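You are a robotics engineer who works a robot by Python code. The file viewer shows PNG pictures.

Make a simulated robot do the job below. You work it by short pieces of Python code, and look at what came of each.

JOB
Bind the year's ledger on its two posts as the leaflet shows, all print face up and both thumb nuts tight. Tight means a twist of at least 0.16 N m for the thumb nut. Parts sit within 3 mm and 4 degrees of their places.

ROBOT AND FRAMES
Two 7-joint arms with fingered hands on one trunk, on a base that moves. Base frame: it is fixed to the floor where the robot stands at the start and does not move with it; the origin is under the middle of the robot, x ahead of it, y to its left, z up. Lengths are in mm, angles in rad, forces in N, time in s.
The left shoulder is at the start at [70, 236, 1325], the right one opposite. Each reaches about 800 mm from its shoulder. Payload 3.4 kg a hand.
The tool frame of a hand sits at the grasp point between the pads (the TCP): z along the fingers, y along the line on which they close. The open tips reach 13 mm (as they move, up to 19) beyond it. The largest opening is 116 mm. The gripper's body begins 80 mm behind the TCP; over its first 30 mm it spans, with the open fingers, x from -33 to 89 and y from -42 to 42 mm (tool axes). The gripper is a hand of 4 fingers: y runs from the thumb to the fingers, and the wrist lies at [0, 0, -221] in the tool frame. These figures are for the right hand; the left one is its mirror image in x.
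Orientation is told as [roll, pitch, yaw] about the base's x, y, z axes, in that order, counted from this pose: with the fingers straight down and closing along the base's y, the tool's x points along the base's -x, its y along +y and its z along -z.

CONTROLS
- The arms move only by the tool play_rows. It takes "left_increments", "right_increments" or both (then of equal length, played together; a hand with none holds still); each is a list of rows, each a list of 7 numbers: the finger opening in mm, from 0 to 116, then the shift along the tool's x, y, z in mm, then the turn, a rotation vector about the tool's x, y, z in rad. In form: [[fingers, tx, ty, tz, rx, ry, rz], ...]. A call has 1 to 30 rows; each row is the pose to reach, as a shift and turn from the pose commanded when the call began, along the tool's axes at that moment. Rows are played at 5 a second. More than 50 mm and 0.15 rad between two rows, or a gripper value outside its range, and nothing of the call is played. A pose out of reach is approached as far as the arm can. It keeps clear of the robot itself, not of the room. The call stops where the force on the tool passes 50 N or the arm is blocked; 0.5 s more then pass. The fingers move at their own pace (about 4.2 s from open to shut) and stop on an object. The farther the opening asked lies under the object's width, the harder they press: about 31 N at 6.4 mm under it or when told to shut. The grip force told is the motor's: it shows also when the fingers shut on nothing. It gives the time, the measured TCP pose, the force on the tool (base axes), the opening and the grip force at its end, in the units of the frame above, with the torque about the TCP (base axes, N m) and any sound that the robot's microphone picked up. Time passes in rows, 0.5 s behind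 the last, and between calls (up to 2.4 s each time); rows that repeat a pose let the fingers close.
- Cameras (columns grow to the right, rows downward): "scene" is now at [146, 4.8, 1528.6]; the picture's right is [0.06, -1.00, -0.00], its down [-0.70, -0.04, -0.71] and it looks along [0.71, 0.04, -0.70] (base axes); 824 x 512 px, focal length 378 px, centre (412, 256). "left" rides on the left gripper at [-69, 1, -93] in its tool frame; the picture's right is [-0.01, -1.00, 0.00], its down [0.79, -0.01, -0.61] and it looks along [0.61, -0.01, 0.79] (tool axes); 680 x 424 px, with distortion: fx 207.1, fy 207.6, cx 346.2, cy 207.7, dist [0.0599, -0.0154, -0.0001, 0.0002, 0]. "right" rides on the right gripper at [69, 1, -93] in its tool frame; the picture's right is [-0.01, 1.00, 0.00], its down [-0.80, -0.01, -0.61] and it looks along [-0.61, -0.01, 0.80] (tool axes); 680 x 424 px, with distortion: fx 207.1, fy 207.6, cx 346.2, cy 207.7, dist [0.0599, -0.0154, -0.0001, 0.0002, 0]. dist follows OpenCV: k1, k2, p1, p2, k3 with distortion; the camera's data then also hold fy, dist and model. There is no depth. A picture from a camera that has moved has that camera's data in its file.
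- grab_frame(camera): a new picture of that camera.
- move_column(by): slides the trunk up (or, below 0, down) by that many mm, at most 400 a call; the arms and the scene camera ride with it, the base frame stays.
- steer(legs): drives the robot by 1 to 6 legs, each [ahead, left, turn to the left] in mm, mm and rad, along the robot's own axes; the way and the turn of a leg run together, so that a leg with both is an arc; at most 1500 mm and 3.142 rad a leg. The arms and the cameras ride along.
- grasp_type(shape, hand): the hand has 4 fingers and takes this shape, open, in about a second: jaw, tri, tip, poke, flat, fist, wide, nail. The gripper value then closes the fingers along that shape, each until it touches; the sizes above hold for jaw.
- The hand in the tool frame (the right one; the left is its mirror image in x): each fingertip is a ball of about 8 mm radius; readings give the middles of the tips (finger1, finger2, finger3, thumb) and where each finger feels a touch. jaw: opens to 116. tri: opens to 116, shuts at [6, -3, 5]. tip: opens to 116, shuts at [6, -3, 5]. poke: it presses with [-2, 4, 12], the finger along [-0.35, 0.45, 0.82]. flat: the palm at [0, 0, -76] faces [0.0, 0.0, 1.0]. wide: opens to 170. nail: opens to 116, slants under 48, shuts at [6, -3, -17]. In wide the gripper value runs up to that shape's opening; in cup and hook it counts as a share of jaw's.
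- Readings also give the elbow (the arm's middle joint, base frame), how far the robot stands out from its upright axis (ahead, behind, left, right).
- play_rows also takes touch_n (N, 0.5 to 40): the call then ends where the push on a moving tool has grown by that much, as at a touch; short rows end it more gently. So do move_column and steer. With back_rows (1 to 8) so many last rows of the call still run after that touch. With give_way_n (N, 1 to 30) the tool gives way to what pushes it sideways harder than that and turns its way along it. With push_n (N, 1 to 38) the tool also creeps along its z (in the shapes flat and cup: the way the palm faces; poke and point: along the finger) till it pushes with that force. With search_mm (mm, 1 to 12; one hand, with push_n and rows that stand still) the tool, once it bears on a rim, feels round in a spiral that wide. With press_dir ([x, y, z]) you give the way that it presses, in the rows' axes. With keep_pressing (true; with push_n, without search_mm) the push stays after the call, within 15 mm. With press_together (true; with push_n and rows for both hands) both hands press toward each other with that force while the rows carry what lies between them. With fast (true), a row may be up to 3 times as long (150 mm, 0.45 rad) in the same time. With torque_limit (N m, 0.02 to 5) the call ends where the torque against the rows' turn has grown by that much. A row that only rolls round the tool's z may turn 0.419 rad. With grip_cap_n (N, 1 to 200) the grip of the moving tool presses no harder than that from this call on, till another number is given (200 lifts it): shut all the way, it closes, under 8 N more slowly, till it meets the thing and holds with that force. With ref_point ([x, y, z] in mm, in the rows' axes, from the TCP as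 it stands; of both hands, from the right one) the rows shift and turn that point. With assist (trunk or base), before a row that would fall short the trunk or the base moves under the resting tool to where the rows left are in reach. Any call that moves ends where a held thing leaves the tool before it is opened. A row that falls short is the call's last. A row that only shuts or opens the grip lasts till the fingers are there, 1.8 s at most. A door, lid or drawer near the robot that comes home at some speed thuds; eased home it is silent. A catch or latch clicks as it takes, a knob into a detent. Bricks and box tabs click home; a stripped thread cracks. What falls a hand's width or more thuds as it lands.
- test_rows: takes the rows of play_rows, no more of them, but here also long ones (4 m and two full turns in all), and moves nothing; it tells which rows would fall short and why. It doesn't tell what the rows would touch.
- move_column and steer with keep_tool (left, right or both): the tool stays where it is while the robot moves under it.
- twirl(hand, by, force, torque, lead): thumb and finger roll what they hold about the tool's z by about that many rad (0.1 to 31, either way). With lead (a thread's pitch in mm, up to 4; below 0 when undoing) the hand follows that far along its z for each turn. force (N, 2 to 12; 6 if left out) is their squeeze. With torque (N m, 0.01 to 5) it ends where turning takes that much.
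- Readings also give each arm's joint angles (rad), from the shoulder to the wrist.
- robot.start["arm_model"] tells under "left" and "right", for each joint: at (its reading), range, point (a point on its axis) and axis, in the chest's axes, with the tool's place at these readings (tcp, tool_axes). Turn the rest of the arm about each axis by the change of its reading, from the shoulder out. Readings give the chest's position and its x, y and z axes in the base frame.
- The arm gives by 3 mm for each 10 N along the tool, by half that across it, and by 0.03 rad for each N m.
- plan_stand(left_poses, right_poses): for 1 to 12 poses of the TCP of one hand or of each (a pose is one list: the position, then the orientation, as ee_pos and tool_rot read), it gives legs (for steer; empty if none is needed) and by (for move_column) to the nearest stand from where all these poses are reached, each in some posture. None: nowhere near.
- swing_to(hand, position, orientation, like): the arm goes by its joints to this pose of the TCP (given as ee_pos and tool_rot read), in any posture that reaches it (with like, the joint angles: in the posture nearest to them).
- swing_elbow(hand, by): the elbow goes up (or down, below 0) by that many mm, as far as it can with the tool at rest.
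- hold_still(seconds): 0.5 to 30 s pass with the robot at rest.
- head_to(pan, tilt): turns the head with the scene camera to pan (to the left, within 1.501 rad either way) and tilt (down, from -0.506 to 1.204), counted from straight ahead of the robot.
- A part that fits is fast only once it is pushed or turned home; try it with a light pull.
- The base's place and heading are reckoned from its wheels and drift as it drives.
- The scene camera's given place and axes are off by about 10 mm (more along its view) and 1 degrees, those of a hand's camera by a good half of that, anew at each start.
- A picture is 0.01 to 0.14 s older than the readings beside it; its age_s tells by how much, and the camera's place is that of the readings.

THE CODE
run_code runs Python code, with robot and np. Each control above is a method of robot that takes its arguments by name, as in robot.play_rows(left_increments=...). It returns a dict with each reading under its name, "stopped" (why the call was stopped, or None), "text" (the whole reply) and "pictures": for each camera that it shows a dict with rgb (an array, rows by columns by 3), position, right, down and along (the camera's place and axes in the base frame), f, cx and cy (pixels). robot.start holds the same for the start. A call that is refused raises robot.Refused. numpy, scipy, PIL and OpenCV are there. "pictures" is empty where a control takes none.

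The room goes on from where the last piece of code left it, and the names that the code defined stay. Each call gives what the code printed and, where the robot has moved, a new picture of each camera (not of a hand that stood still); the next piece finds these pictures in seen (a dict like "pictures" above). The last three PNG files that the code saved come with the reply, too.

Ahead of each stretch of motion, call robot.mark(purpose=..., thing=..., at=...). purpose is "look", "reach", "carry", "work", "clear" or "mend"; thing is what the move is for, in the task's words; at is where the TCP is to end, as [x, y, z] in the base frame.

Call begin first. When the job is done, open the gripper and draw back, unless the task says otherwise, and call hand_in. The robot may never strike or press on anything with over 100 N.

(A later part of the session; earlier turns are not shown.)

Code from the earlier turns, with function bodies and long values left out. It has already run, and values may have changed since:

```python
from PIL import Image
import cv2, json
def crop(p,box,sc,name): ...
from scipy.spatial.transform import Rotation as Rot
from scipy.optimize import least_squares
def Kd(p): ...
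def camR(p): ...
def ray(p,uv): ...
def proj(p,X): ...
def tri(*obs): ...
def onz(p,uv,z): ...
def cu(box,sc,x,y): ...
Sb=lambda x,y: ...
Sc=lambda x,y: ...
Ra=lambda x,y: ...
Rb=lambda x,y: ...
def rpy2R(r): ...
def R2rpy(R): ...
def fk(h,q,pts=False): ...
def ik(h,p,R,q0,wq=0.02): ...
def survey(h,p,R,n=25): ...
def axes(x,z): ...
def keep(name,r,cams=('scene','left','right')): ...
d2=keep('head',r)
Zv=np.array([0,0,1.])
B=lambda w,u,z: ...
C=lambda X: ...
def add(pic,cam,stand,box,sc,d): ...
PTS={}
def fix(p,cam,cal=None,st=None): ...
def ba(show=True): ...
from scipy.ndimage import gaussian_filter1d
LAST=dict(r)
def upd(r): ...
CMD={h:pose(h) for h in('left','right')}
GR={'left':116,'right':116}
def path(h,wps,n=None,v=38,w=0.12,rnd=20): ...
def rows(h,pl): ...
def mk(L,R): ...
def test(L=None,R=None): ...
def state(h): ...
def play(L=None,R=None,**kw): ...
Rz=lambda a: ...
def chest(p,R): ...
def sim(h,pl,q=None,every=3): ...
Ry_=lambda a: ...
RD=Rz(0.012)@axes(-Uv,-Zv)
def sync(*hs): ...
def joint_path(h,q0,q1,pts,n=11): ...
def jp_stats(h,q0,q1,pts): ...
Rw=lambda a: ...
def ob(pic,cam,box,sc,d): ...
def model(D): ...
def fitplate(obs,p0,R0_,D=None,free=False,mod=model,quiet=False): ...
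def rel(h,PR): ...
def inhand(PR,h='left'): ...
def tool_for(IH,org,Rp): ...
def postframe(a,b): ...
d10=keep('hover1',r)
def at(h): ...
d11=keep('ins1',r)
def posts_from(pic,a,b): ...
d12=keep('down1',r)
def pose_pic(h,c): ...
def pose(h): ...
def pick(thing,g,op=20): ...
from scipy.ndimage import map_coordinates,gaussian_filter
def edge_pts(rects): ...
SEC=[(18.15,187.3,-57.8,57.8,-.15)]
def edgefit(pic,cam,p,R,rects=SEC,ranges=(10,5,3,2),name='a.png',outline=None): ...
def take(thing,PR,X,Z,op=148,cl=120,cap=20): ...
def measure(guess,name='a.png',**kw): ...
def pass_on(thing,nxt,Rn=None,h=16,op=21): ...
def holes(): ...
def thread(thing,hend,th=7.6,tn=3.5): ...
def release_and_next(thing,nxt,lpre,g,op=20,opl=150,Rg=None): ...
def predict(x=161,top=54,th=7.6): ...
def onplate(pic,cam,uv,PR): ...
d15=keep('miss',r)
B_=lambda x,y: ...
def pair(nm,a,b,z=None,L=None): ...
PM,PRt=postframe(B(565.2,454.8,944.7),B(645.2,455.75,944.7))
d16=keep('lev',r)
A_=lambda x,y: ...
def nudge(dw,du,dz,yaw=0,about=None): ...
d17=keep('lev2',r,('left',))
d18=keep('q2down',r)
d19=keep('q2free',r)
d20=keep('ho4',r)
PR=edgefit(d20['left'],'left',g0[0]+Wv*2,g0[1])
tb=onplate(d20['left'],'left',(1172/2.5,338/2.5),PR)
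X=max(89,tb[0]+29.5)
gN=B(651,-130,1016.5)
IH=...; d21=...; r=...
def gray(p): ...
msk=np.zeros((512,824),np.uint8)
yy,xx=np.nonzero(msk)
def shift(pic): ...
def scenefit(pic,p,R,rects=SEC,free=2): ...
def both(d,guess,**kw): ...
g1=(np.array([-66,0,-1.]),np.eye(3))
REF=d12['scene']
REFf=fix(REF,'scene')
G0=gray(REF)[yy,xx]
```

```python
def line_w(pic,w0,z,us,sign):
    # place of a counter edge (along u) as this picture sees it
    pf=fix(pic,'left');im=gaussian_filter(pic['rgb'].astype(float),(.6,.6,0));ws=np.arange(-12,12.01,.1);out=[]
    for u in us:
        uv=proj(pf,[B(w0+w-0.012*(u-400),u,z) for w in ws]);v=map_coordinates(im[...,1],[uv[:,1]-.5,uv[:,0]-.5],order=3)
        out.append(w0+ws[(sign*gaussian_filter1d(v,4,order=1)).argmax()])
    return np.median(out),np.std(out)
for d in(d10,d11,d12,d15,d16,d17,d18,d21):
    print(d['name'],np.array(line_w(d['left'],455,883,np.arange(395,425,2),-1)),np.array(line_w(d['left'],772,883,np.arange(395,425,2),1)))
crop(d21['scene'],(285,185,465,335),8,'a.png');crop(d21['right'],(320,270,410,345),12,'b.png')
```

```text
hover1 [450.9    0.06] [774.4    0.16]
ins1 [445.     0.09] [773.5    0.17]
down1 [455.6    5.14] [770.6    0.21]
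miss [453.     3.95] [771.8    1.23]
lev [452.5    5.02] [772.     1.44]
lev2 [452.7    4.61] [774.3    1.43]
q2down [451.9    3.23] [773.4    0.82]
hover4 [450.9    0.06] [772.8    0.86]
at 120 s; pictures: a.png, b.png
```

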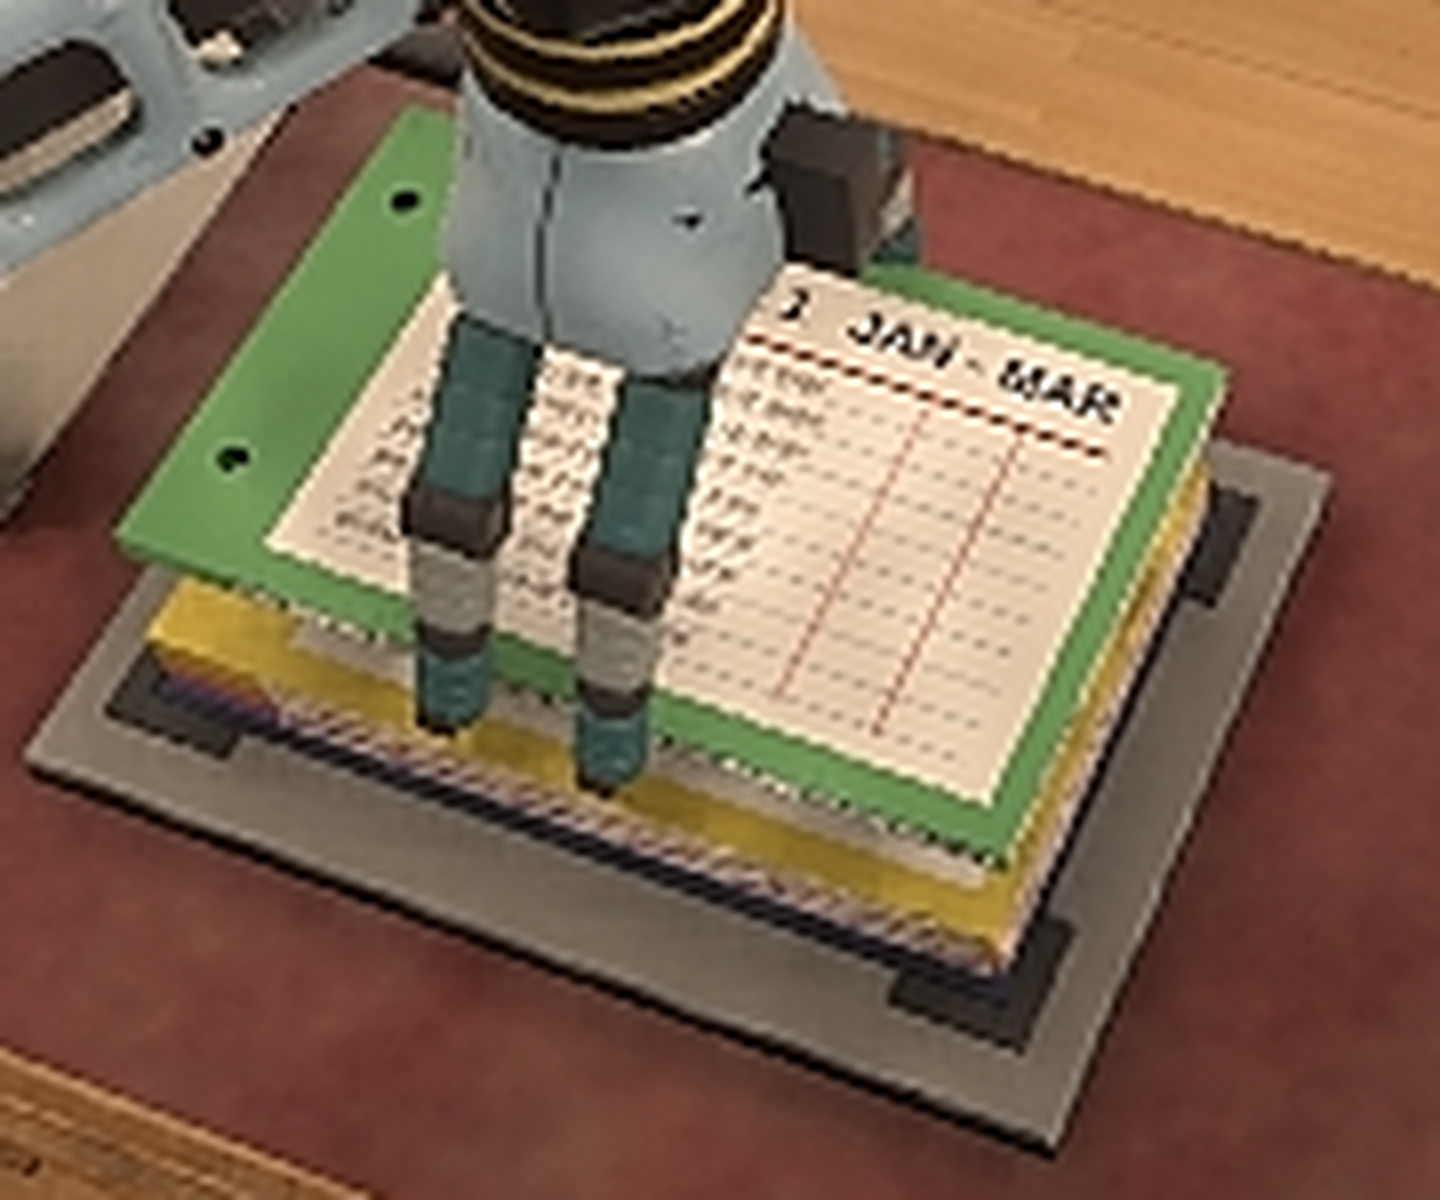

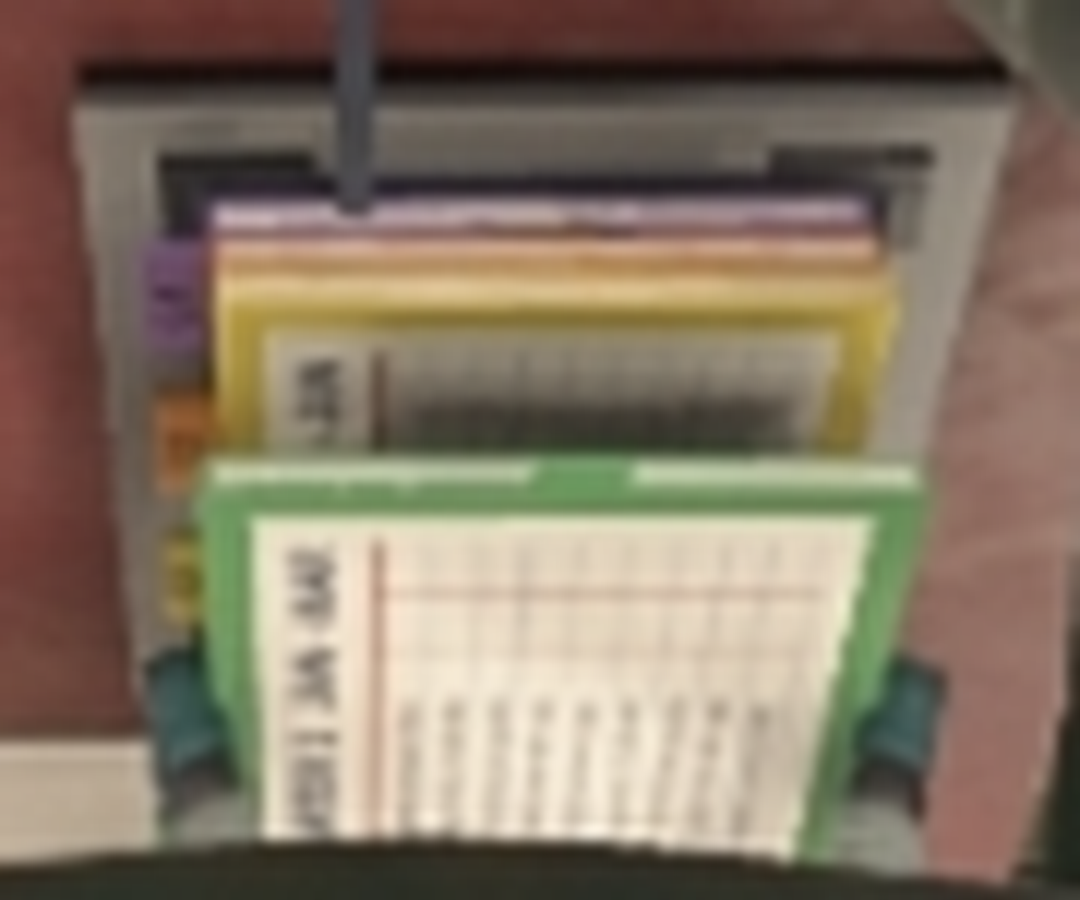

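```python
def blob(pic,uv,r=4,dark=True):
    im=pic['rgb'].astype(float).mean(2);x0,y0=int(uv[0]),int(uv[1]);Y,Xx=np.mgrid[y0-r:y0+r+1,x0-r:x0+r+1];v=im[Y,Xx]
    m=(Xx+.5-uv[0])**2+(Y+.5-uv[1])**2<=(r-.5)**2;bg=np.median(v[~m]);wt=np.clip((bg-v if dark else v-bg)-5,0,None)*m
    return np.array([(wt*(Xx+.5)).sum(),(wt*(Y+.5)).sum()])/wt.sum()
def spf(pic):
    sh=shift(pic);pf=dict(REFf);pf['cx']+=sh[0];pf['cy']+=sh[1];return pf
pf=spf(d21['scene'])
for uv,z in[((233,458),958.6),((405,202),959.5)]: print(C(onz(pf,blob(d21['scene'],cu((285,185),8,*uv)),z)))
print('hover1',C(onz(spf(d10['scene']),blob(d10['scene'],cu((270,170),7,292,474)),966.7)))
pf=spf(d2['scene'])
for k in('p1','p2'):
    uv=proj(pf,PTS[k+'t'])[0];print(k,uv,proj(pf,PTS[k+'b'])[0])
pr2=fix(d21['right'],'right');A_=lambda x,y:cu((320,270),12,x,y)
print('green R',C(onz(pr2,A_(196,490),957.5)),C(onz(pr2,A_(930,488),956.2)),'yellow R',C(onz(pr2,A_(214,306),919.6)),C(onz(pr2,A_(898,303),919.6)),'jig',C(onz(pr2,A_(73,103),891.6)),C(onz(pr2,A_(1020,98),891.6)),C(PTS['jBR']),C(PTS['jFR']))
im=cv2.resize(d2['scene']['rgb'][205:270,300:350],None,fx=16,fy=16,interpolation=cv2.INTER_CUBIC)
for w,u in[(565,454.6),(645,455.7)]:
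    for z in(896,920,944.7):
        a=(proj(pf,B(w,u,z))[0]-(300,205))*16;cv2.circle(im,(int(a[0]),int(a[1])),3,(255,0,0),-1)
Image.fromarray(im).save('a.png')
```

```text
[566.38 453.77 958.6 ]
[645.77 454.   959.5 ]
hover1 [568.73 457.83 966.7 ]
p1 [314.34 246.86] [319.93 261.4 ]
p2 [335.26 214.91] [339.48 230.37]
green R [674.51 251.25 957.5 ] [540.7  252.04 956.2 ] yellow R [672.51 256.89 919.6 ] [538.94 254.86 919.6 ] jig [700.94 231.9  891.6 ] [513.07 229.16 891.6 ] [701.4  237.02 892.18] [513.09 234.24 892.13]
at 120 s; pictures: a.png
```

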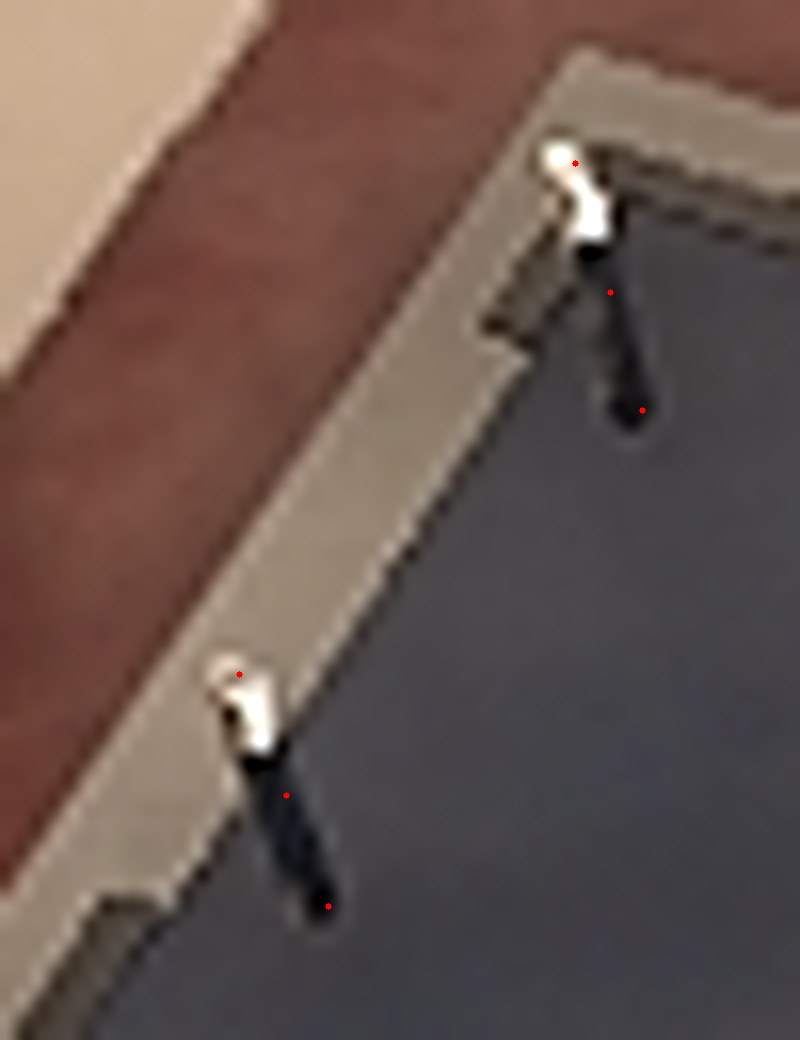

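```python
def plate_move(dw,du,dz,yaw=0,level=True):
    p,R=pose('left');o=p+R@IH[0];Rp=R@IH[1]
    ax=np.cross(Rp[:,2],-Zv) if level else np.zeros(3);dR=Rz(yaw)@Rot.from_rotvec(ax).as_matrix()
    pc,Rc=CMD['left'];oc=pc+Rc@IH[0]
    return oc+dR@(pc-oc)+B(dw,du,dz),dR@Rc,GR['left']
pf=spf(d2['scene']);SP=[onz(pf,cu((300,205),16,*uv),944.7) for uv in((227,668),(560,158))];print([C(x) for x in SP])
robot.mark(purpose='carry',thing='Quarter 1 section',at=at(-15)[0].tolist())
r=play(L=[plate_move(-0.9,2.3,-4,0.004)])
d22=keep('hover4b',r);a,b,q=both(d22,IH)
pf=spf(d22['scene'])
for y,sp in zip((40,-40),SP):
    X_=q+b@[0,y,0];print(C(onz(pf,blob(d22['scene'],proj(pf,X_)[0]),X_[2])-sp))
```

```text
[array([565.17, 456.35, 944.7 ]), array([645.03, 457.83, 944.7 ])]
left wuz [605.43 366.03 950.72] cmd [606.06 367.68 951.9 ] drot [-0.0032, -0.0055, 0.0063] F [-0.01  0.1  -0.1 ] T [-0.06 -0.02  0.  ] w 134.4 g 23.9 
  tips [[-19.8, 75.4, -1.1], [19.3, 75.9, -0.1], [19.0, -73.1, -0.1], [-19.0, -73.4, 0.4]] q [0.49, 0.724, -0.621, 1.747, 0.862, -1.737, -2.538]
t 120.5 stopped None {'left_touch': [[-18.8, 69.7, -3.7], [19.1, 68.7, -3.6], [18.8, -65.7, -4.4], [-19.2, -65.9, -3.6]], "left joints allow a turn about the tool's z of": [0.524, -5.934]}
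edges 120 inl 106 med 0.04
hover4b hand [602.46 455.93 953.94] scene [604.13 455.88 953.94] shift [-0.14  0.13] 273 0.25 yaw 0.0214
[-0.57  0.08  9.02]
[-0.82 -0.4   9.45]
at 120 s; pictures: scene, left
```

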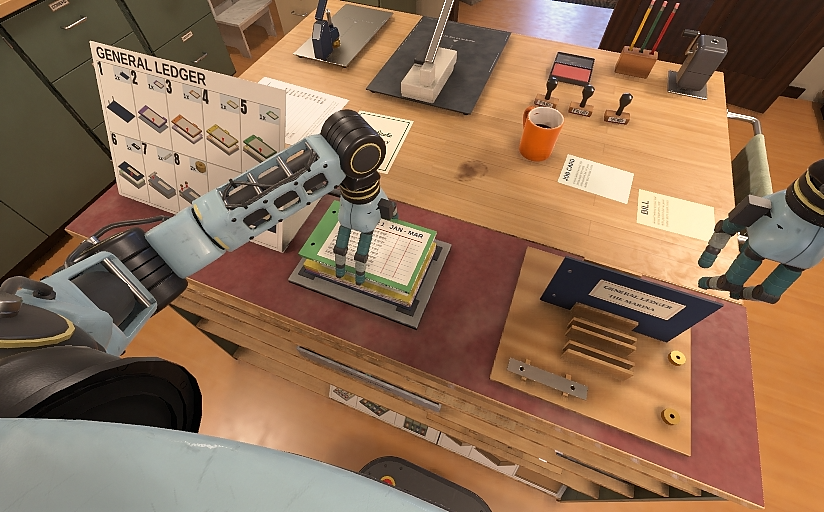

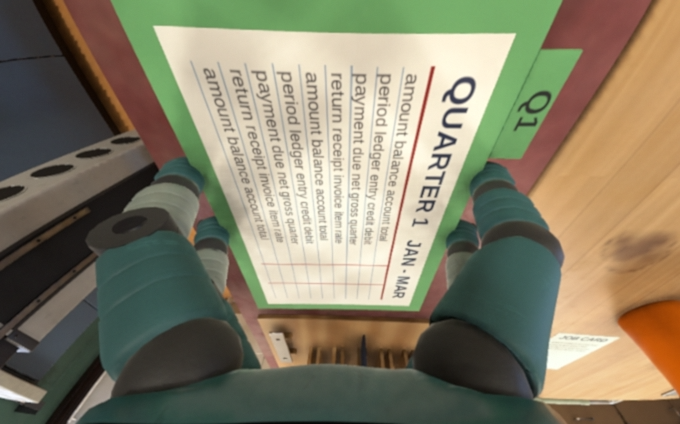

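```python
def tilt(): return Rot.from_matrix(IH[1]).as_rotvec()[1]
t0_=tilt()
r=play(L=[nudge(0.8,-0.3,-z) for z in(.3,1.6,2.9,4.2)],touch_n=2)
IH=measure(IH,name=None);holes()
if not r['stopped'] and abs(tilt()-t0_)<0.008:
    r=play(L=[nudge(0,0,-z) for z in(2,4.5,7.5,11,14,16.5,18.5)],touch_n=2.5)
    IH=measure(IH,name=None);holes()
d23=keep('q1down',r);crop(d23['scene'],(285,185,465,335),8,'a.png')
```

```text
left wuz [606.85 365.52 946.48] cmd [606.86 367.38 947.7 ] drot [-0.001, -0.0051, 0.0046] F [-0.29 -0.14 -1.3 ] T [ 0.02 -0.01  0.03] w 134.4 g 24.3 
  tips [[-19.8, 75.4, -1.1], [19.3, 75.9, -0.1], [19.0, -73.1, -0.1], [-19.0, -73.4, 0.4]] q [0.49, 0.719, -0.627, 1.733, 0.857, -1.726, -2.541]
t 121.7 stopped None {'left_touch': [[-18.7, 69.0, -3.7], [18.9, 68.4, -3.4], [19.3, -66.5, -3.8], [-18.4, -65.9, -4.0]], "left joints allow a turn about the tool's z of": [0.524, -4.538]}
edges 120 inl 107 med 0.09
in hand [-89.96   1.38  -3.18] [0.0165, 0.0021, -0.0027]
holes [array([563.95, 454.62, 949.88]), array([643.94, 456.23, 950.31]), array([607.88, 260.46, 949.59])]
left wuz [607.84 365.6  928.96] cmd [606.86 367.38 929.2 ] drot [-0.0025, -0.0075, 0.0041] F [-0.34 -0.54  1.3 ] T [ 0.   -0.04  0.02] w 134.4 g 23.9 
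  tips [[-19.8, 75.4, -1.1], [19.1, 74.7, -0.9], [19.0, -73.1, -0.1], [-17.8, -73.7, 0.3]] q [0.475, 0.71, -0.644, 1.7, 0.838, -1.681, -2.555]
t 123.5 stopped None {'left_touch': [[-18.8, 68.4, -3.5], [18.8, 69.2, -3.6], [18.9, -66.0, -3.2], [-18.3, -66.2, -4.0]], "left joints allow a turn about the tool's z of": [0.524, -4.538]}
edges 120 inl 108 med 0.18
in hand [-89.84   1.18  -3.07] [0.0142, 0.0026, -0.0011]
holes [array([565.17, 454.67, 932.13]), array([645.15, 456.12, 932.58]), array([608.69, 260.43, 932.2 ])]
at 124 s; pictures: scene, left, a.png
```

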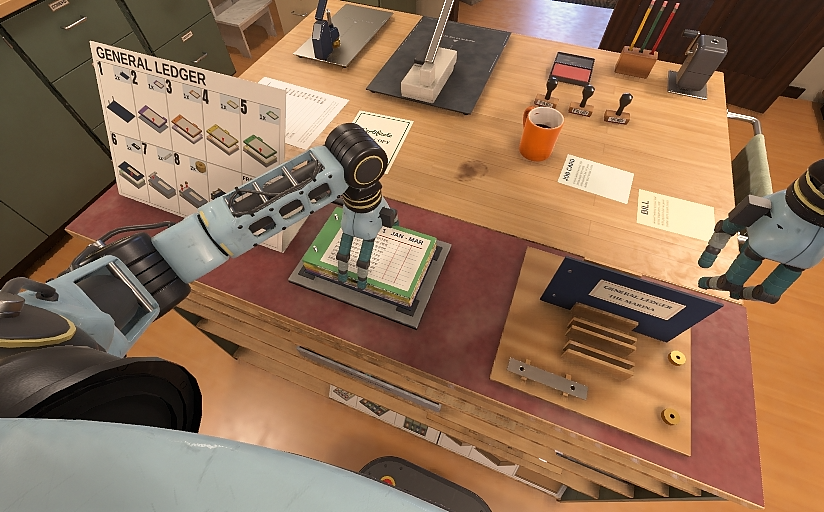

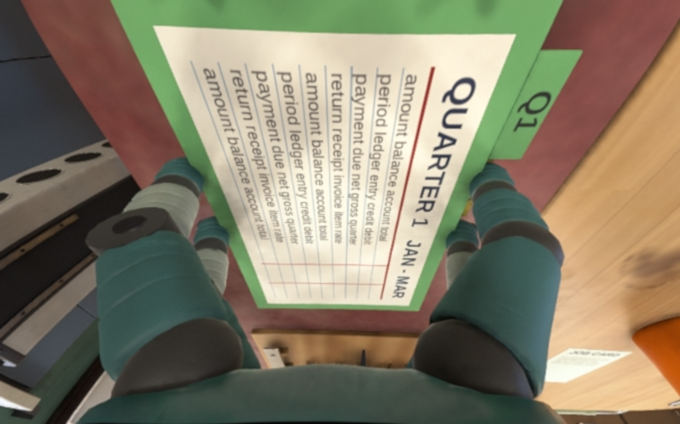

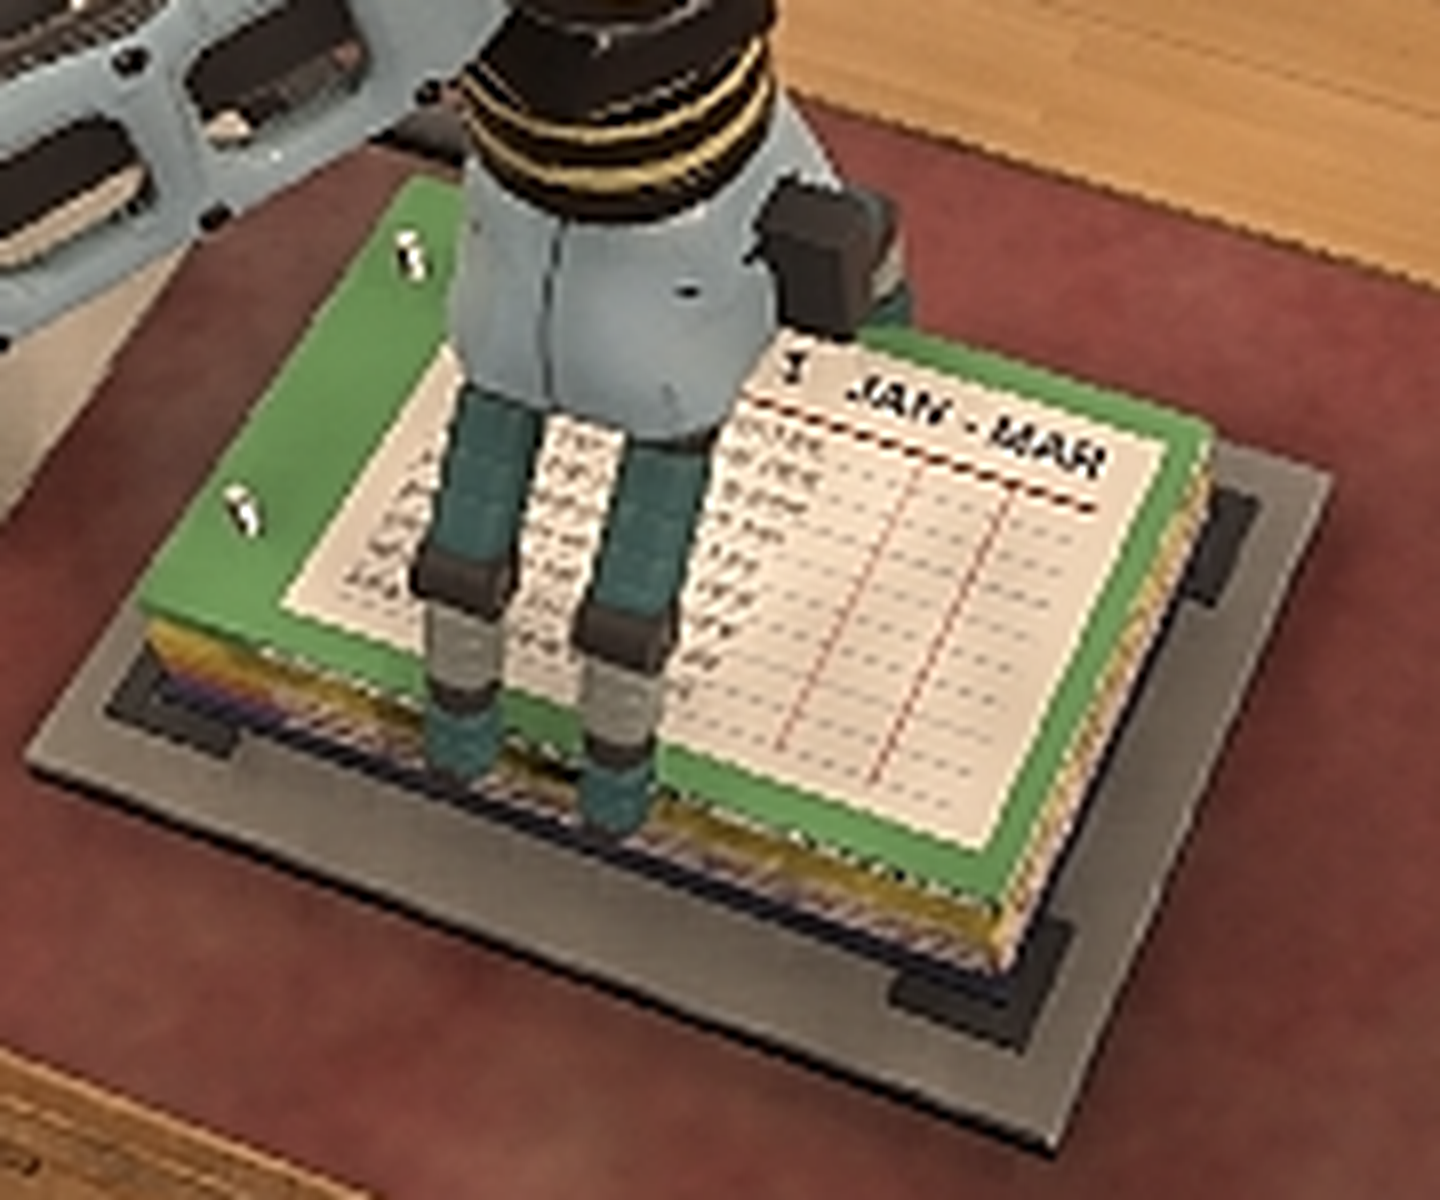

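```python
r=release_and_next('Quarter 1 section','front cover',B(572,215,1043),gN,op=18,opl=156)
HR=B(612,98,1100)
pR=path('right',[(B(651,-126,1088),RD,0),(B(616,-70,1100),RD,0),(HR,RD,0)],v=28,rnd=10)
if len(r.get('right_touch',[]))==4:
    robot.mark(purpose='carry',thing='front cover',at=HR.tolist())
    r=play(R=pR)
    d24=keep('ho5',r)
    crop(d24['left'],(185,50,500,320),4.5,'a.png')
```

```text
left wuz [ 571.96  212.89 1042.31] cmd [ 572.  215. 1043.] drot [-0.0018, -0.0055, -0.0011] F [-1.04  0.28  0.  ] T [0.02 0.01 0.  ] w 156.8 g 0.0 
  tips [[-19.2, 86.7, -8.0], [18.9, 85.9, -8.6], [19.3, -86.7, -8.5], [-18.6, -87.2, -8.0]] q [-0.01, 0.637, -1.121, 2.094, -1.353, -1.199, -1.496]
right wuz [ 651.78 -130.86 1019.48] cmd [ 651.  -130.  1016.5] drot [0.0024, -0.0017, -0.0004] F [-0.31  0.87  0.2 ] T [0.   0.   0.01] w 19.3 g 0.0 
  tips [[19.0, 17.6, 5.3], [-19.1, 16.5, 3.7], [-18.6, -16.7, 4.8], [18.4, -17.0, 4.1]] q [1.714, 0.822, -2.016, 1.634, -1.491, 1.225, 0.763]
t 129.0 stopped None {"left joints allow a turn about the tool's z of": [1.571, -4.538], "right joints allow a turn about the tool's z of": [2.269, -3.665]}
right wuz [ 651.67 -130.87 1019.2 ] cmd [ 651.  -130.  1016.5] drot [0.0014, -0.0009, 0.0] F [-0.33  0.26 -0.3 ] T [-0.04  0.01  0.05] w 0.9 g 30.9 
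  tips [[18.9, 6.7, 3.6], [-19.1, 7.4, 4.1], [-19.6, -7.4, 3.5], [18.7, -6.0, 4.0]] q [1.714, 0.822, -2.016, 1.634, -1.492, 1.225, 0.763]
t 130.7 stopped None {'left_mean force': [-0.14, -0.02, 0.01], 'right_mean force': [-0.09, 0.17, 0.35], 'right_touch': [[19.3, 2.1, 3.6], [-19.0, 2.0, 4.1], [-19.4, -1.8, 3.7], [19.3, -1.9, 3.9]], "right joints allow a turn about the tool's z of": [2.269, -3.665]}
right wuz [ 611.82   98.04 1101.79] cmd [ 612.   98. 1100.] drot [-0.0014, 0.0011, -0.0004] F [ 0.03  0.61 -1.5 ] T [-0.08 -0.02 -0.01] w 0.8 g 31.4 
  tips [[18.9, 6.7, 3.6], [-19.1, 7.4, 4.1], [-19.6, -7.4, 3.5], [18.7, -6.0, 4.0]] q [1.812, 0.272, -1.855, 1.566, -1.335, 1.36, 1.223]
t 134.0 stopped None {'right_touch': [[19.9, 1.5, 3.8], [-18.8, 2.5, 4.2], [-18.4, -2.3, 3.5], [19.3, -2.5, 4.2]], "right joints allow a turn about the tool's z of": [2.094, -4.189]}
at 134 s; pictures: scene, right, left, a.png
```

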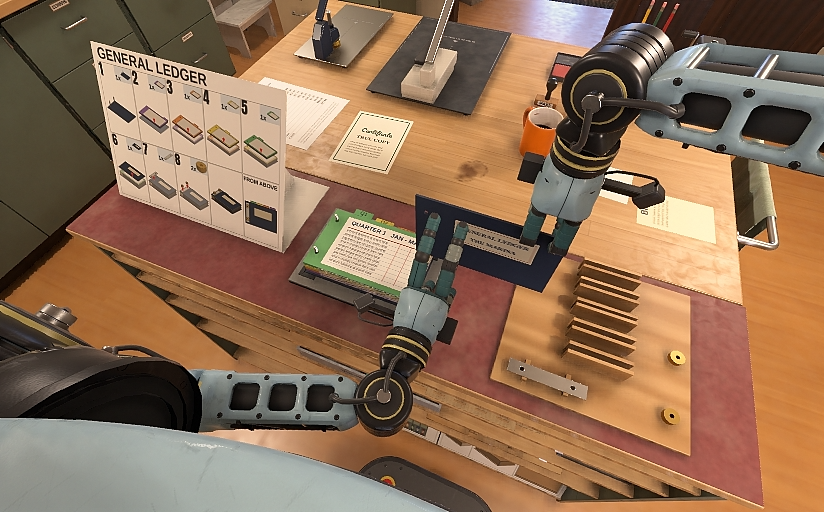

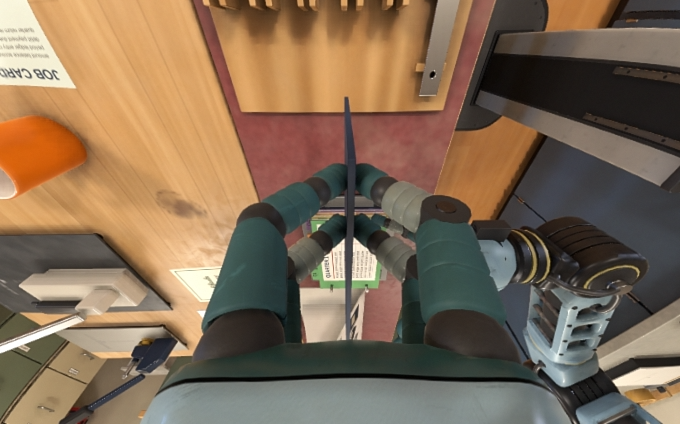

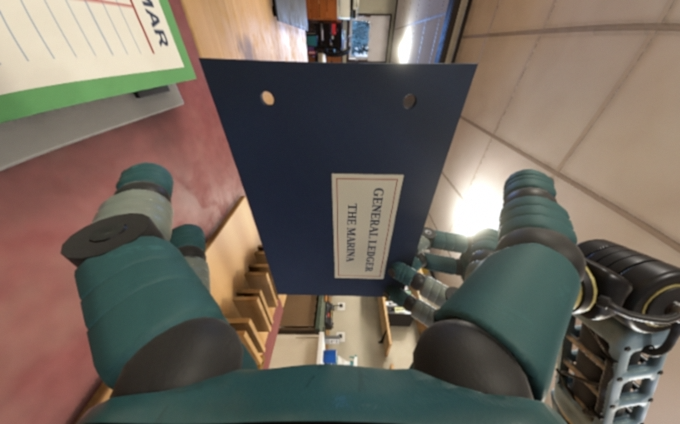

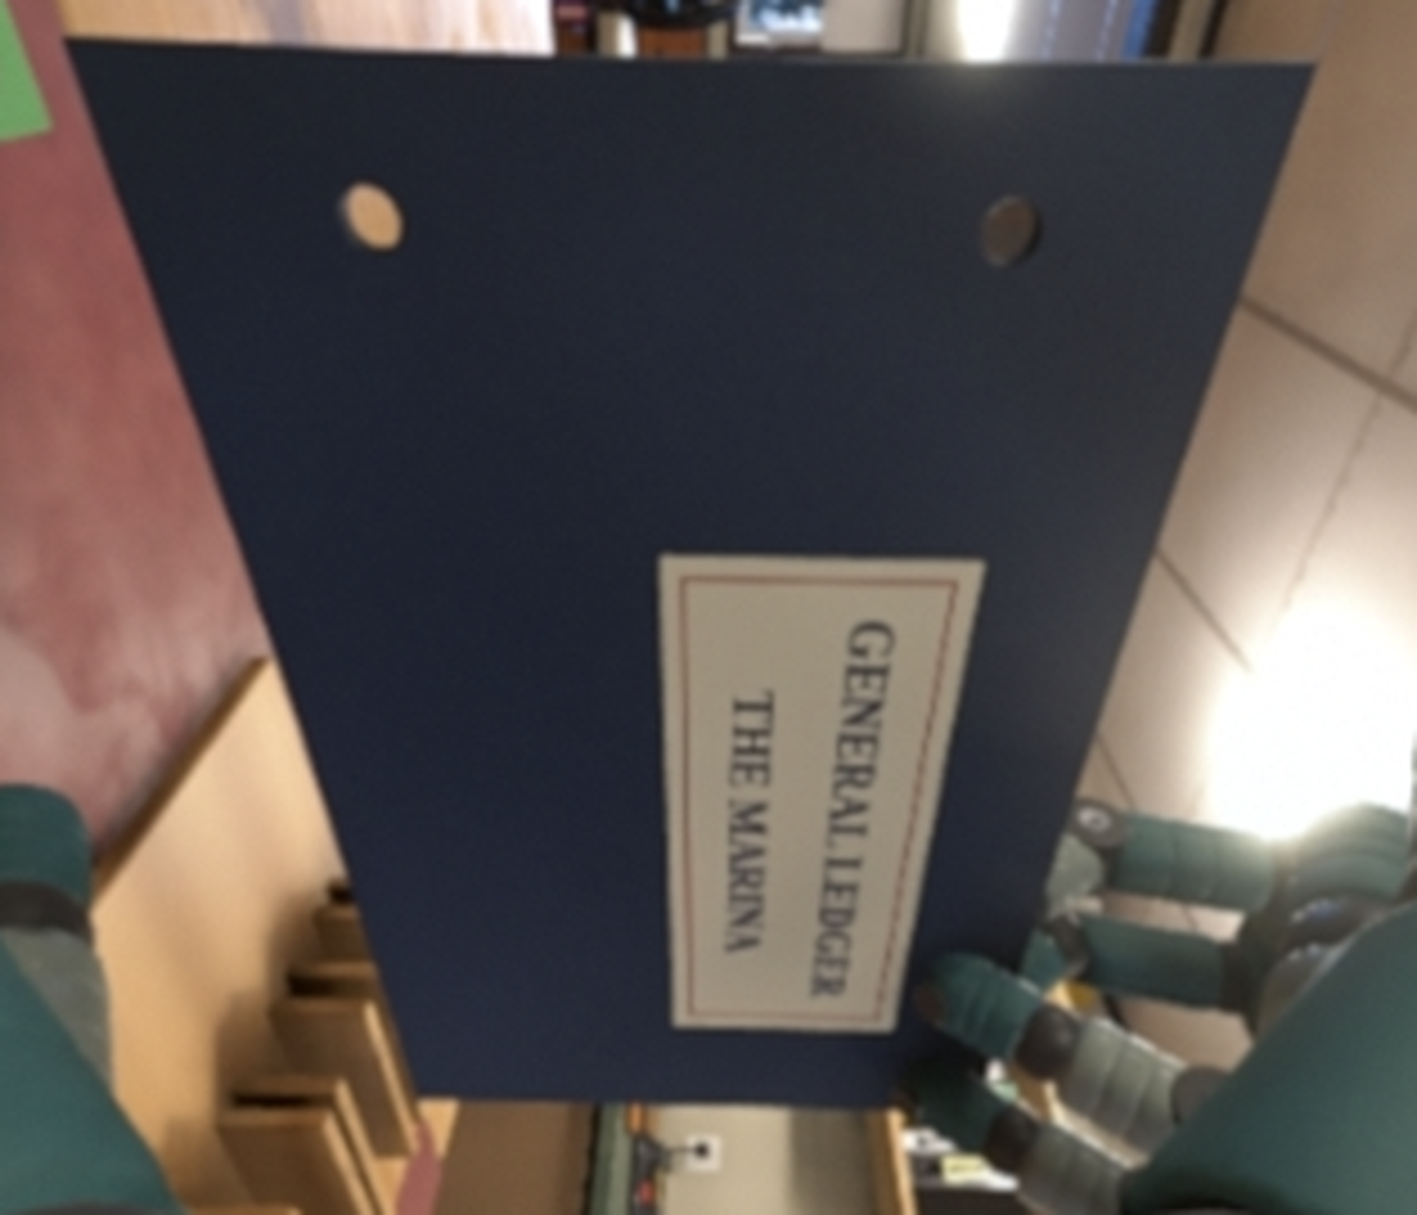

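```python
def cmodel(D):
    sp,hh,L,x0,x1,y0,y1=D
    return dict(hb=(0,40,0),ht=(0,-40,0),sb=(-sp,hh,0),st=(-sp,-hh,0),rb=(L-sp,hh,0),rt=(L-sp,-hh,0),lb=(x0,y1,-.15),lt=(x0,y0,-.15),lrb=(x1,y1,-.15),lrt=(x1,y0,-.15))
DC=np.array([16.5,70,214,50,170,-47,3.])
oC=ob(d24['left'],'left',(185,50),4.5,dict(hb=(371,217),ht=(1011,231),sb=(65,40),st=(1316,66),rb=(417,1096),lb=(659,554),lt=(986,561),lrb=(672,1026),lrt=(893,1032)))
g0=predict(163,59,4)
PR=fitplate(oC,*g0,D=DC,free=True,mod=cmodel);print(rel('left',PR),rel('left',g0))
pr_,Rr_=pose('right');print(((pr_+np.array(LAST['right_touch'])@Rr_.T)-PR[0])@PR[1])
```

```text
rms 0.14 max 0.46 [ 16.36  70.39 214.88  45.41 167.46 -45.59   5.45]
(array([-44.97,   1.39,  38.62]), [0.0139, 0.0106, -0.0032]) (array([-45.78,  -1.22,  35.9 ]), [-0.0052, 0.0006, 0.002])
[[182.4  -56.86   0.48]
 [143.71 -56.69  -0.91]
 [144.06 -57.29   3.91]
 [181.76 -56.39   4.47]]
at 134 s; pictures: none, as the robot has not moved
```

```python
DC=np.array([16.3,70.3,214.7,45.4,167.3,-45.55,5.45]);COV=[(45.4,167.3,-45.55,5.45,-.15)];COUT=(-16.3,198.4,-70.3,70.3,0)
r=take('front cover',PR,44,10,op=154,cl=126,cap=24)
d25=keep('ho5b',r,('left',));crop(d25['left'],(120,50,560,350),3.5,'b.png')
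IH=measure((np.array([-45,0,-5.]),np.eye(3)),rects=COV,outline=COUT)
```

```text
left wuz [ 620.18  216.28 1042.12] cmd [ 620.89  216.16 1040.43] drot [0.0011, -0.003, 0.0032] F [-0.72  0.11 -0.3 ] T [0.04 0.   0.01] w 153.6 g 0.1 
  tips [[-19.2, 86.7, -8.0], [19.4, 86.5, -6.8], [18.5, -86.0, -6.7], [-19.1, -84.5, -6.2]] q [0.084, 0.592, -1.063, 1.99, -1.283, -1.11, -1.475]
t 136.5 stopped None {'right_touch': [[19.1, 2.2, 3.8], [-19.2, 2.2, 3.9], [-18.9, -2.0, 4.4], [19.2, -1.8, 4.5]], "left joints allow a turn about the tool's z of": [1.571, -4.538]}
left wuz [ 620.78  214.5  1044.17] cmd [ 620.89  216.16 1040.43] drot [-0.0004, -0.0023, 0.0004] F [-2.24  0.23  6.1 ] T [-0.04 -0.01 -0.09] w 87.7 g 3.7 
  tips [[-18.7, 40.7, 8.2], [18.9, 44.9, 7.4], [18.7, -51.6, 6.3], [-18.6, -46.3, 4.8]] q [0.084, 0.595, -1.061, 2.0, -1.276, -1.108, -1.482]
t 138.0 stopped None {'left_mean force': [-1.9, 0.19, 3.89], 'left_touch': [None, [18.8, 44.8, 14.9], [20.3, -45.8, -1.3], [-17.8, -39.9, 0.8]], 'right_mean force': [1.77, -0.3, -4.87], 'right_touch': [[19.0, 4.5, 2.9], [-17.9, 2.5, 2.9], [-19.0, -2.8, 5.3], [19.2, -0.8, 4.7]], "left joints allow a turn about the tool's z of": [1.571, -4.538]}
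edges 63 inl 30 med 0.64
in hand [-48.12  -6.26  -6.61] [0.0984, -0.0112, 0.0937]
at 138 s; pictures: scene, left, b.png, a.png
```

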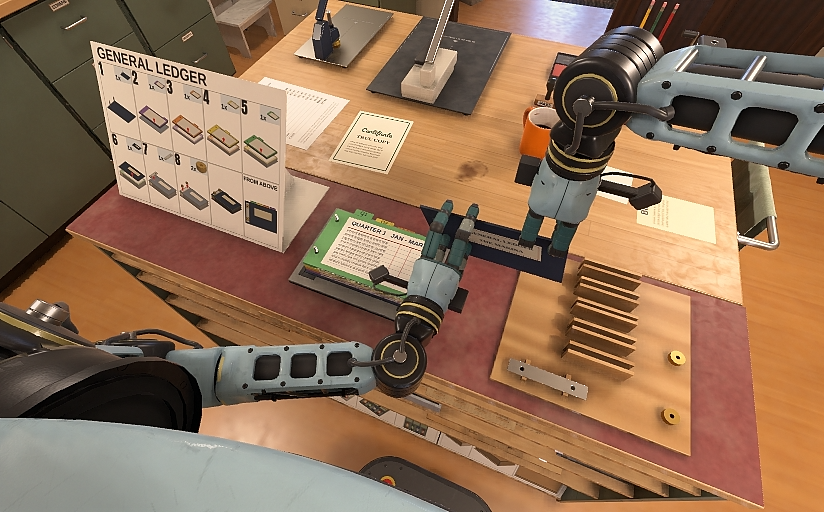

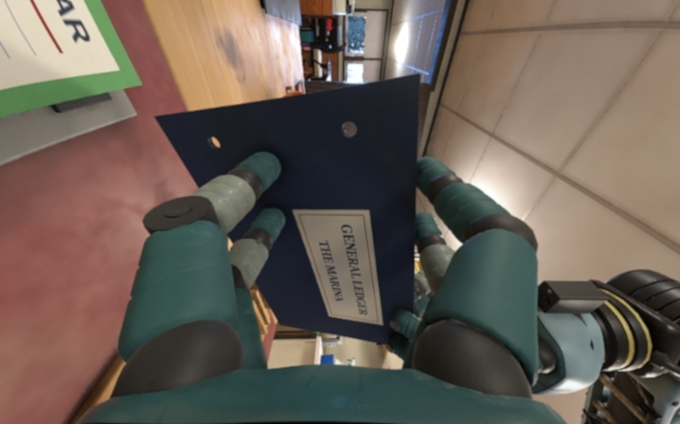

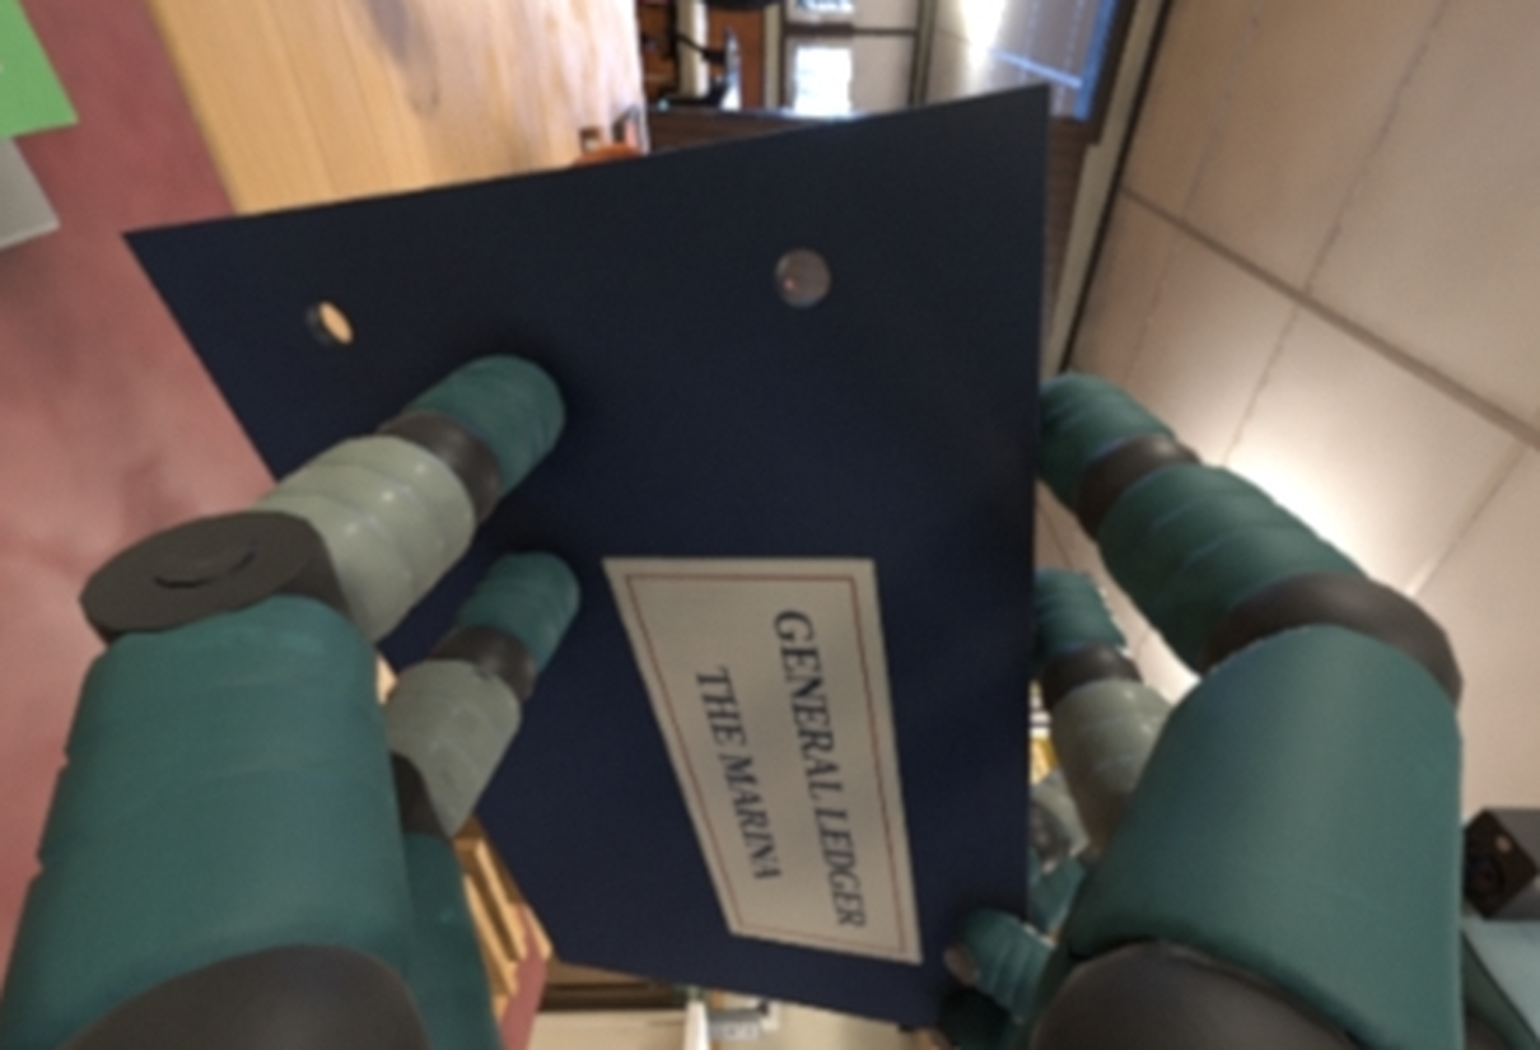

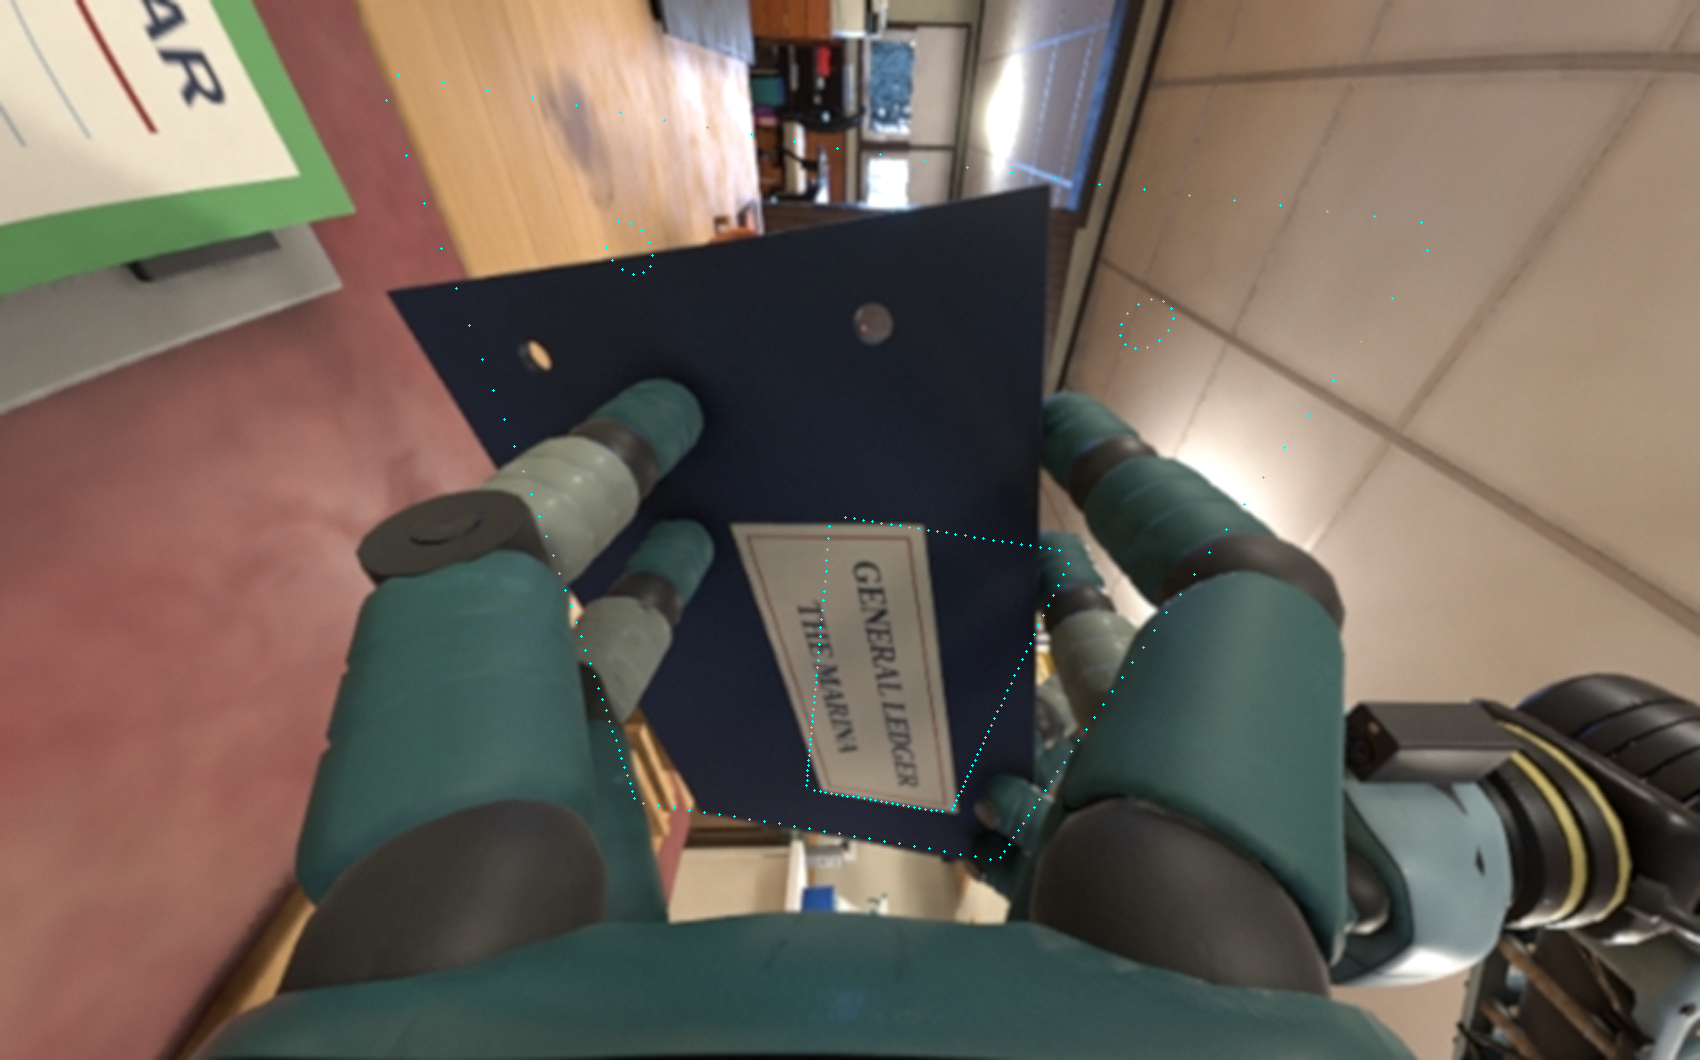

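```python
robot.mark(purpose='mend',thing='front cover',at=CMD['left'][0].tolist())
r=play(L=[(*CMD['left'],160)]*2);state('right')
d26=keep('ho5c',r);crop(d26['left'],(120,50,560,350),3.5,'a.png');crop(d26['right'],(250,60,450,345),4,'b.png')
```

```text
left wuz [ 621.42  214.73 1044.26] cmd [ 620.89  216.16 1040.43] drot [0.0009, -0.001, -0.0002] F [ 0.15 -0.39  0.  ] T [ 0.03 -0.01  0.02] w 160.1 g 0.2 
  tips [[-19.0, 88.1, -8.8], [19.5, 89.8, -11.1], [18.7, -89.1, -7.9], [-18.6, -87.8, -8.7]] q [0.082, 0.597, -1.059, 2.007, -1.271, -1.108, -1.487]
t 140.6 stopped None {'left_mean force': [-0.86, 0.39, 1.09], 'right_mean force': [0.79, -0.51, -2.25], 'right_touch': [[19.2, 3.2, 4.1], [-18.2, 2.1, 2.2], [-19.1, -3.1, 3.6], [19.1, -1.7, 3.5]], "left joints allow a turn about the tool's z of": [1.571, -4.538]}
right wuz [ 609.72   99.36 1101.68] cmd [ 612.   98. 1100.] drot [-0.0018, -0.0007, -0.0005] F [ 0.14 -0.29 -1.1 ] T [-0.08  0.01  0.  ] w 0.2 g 30.7 
  tips [[19.2, 8.1, 4.9], [-19.1, 6.3, 3.3], [-18.6, -6.5, 4.4], [19.4, -6.4, 4.2]] q [1.812, 0.272, -1.855, 1.569, -1.337, 1.36, 1.227]
at 141 s; pictures: scene, right, left, a.png, b.png
```

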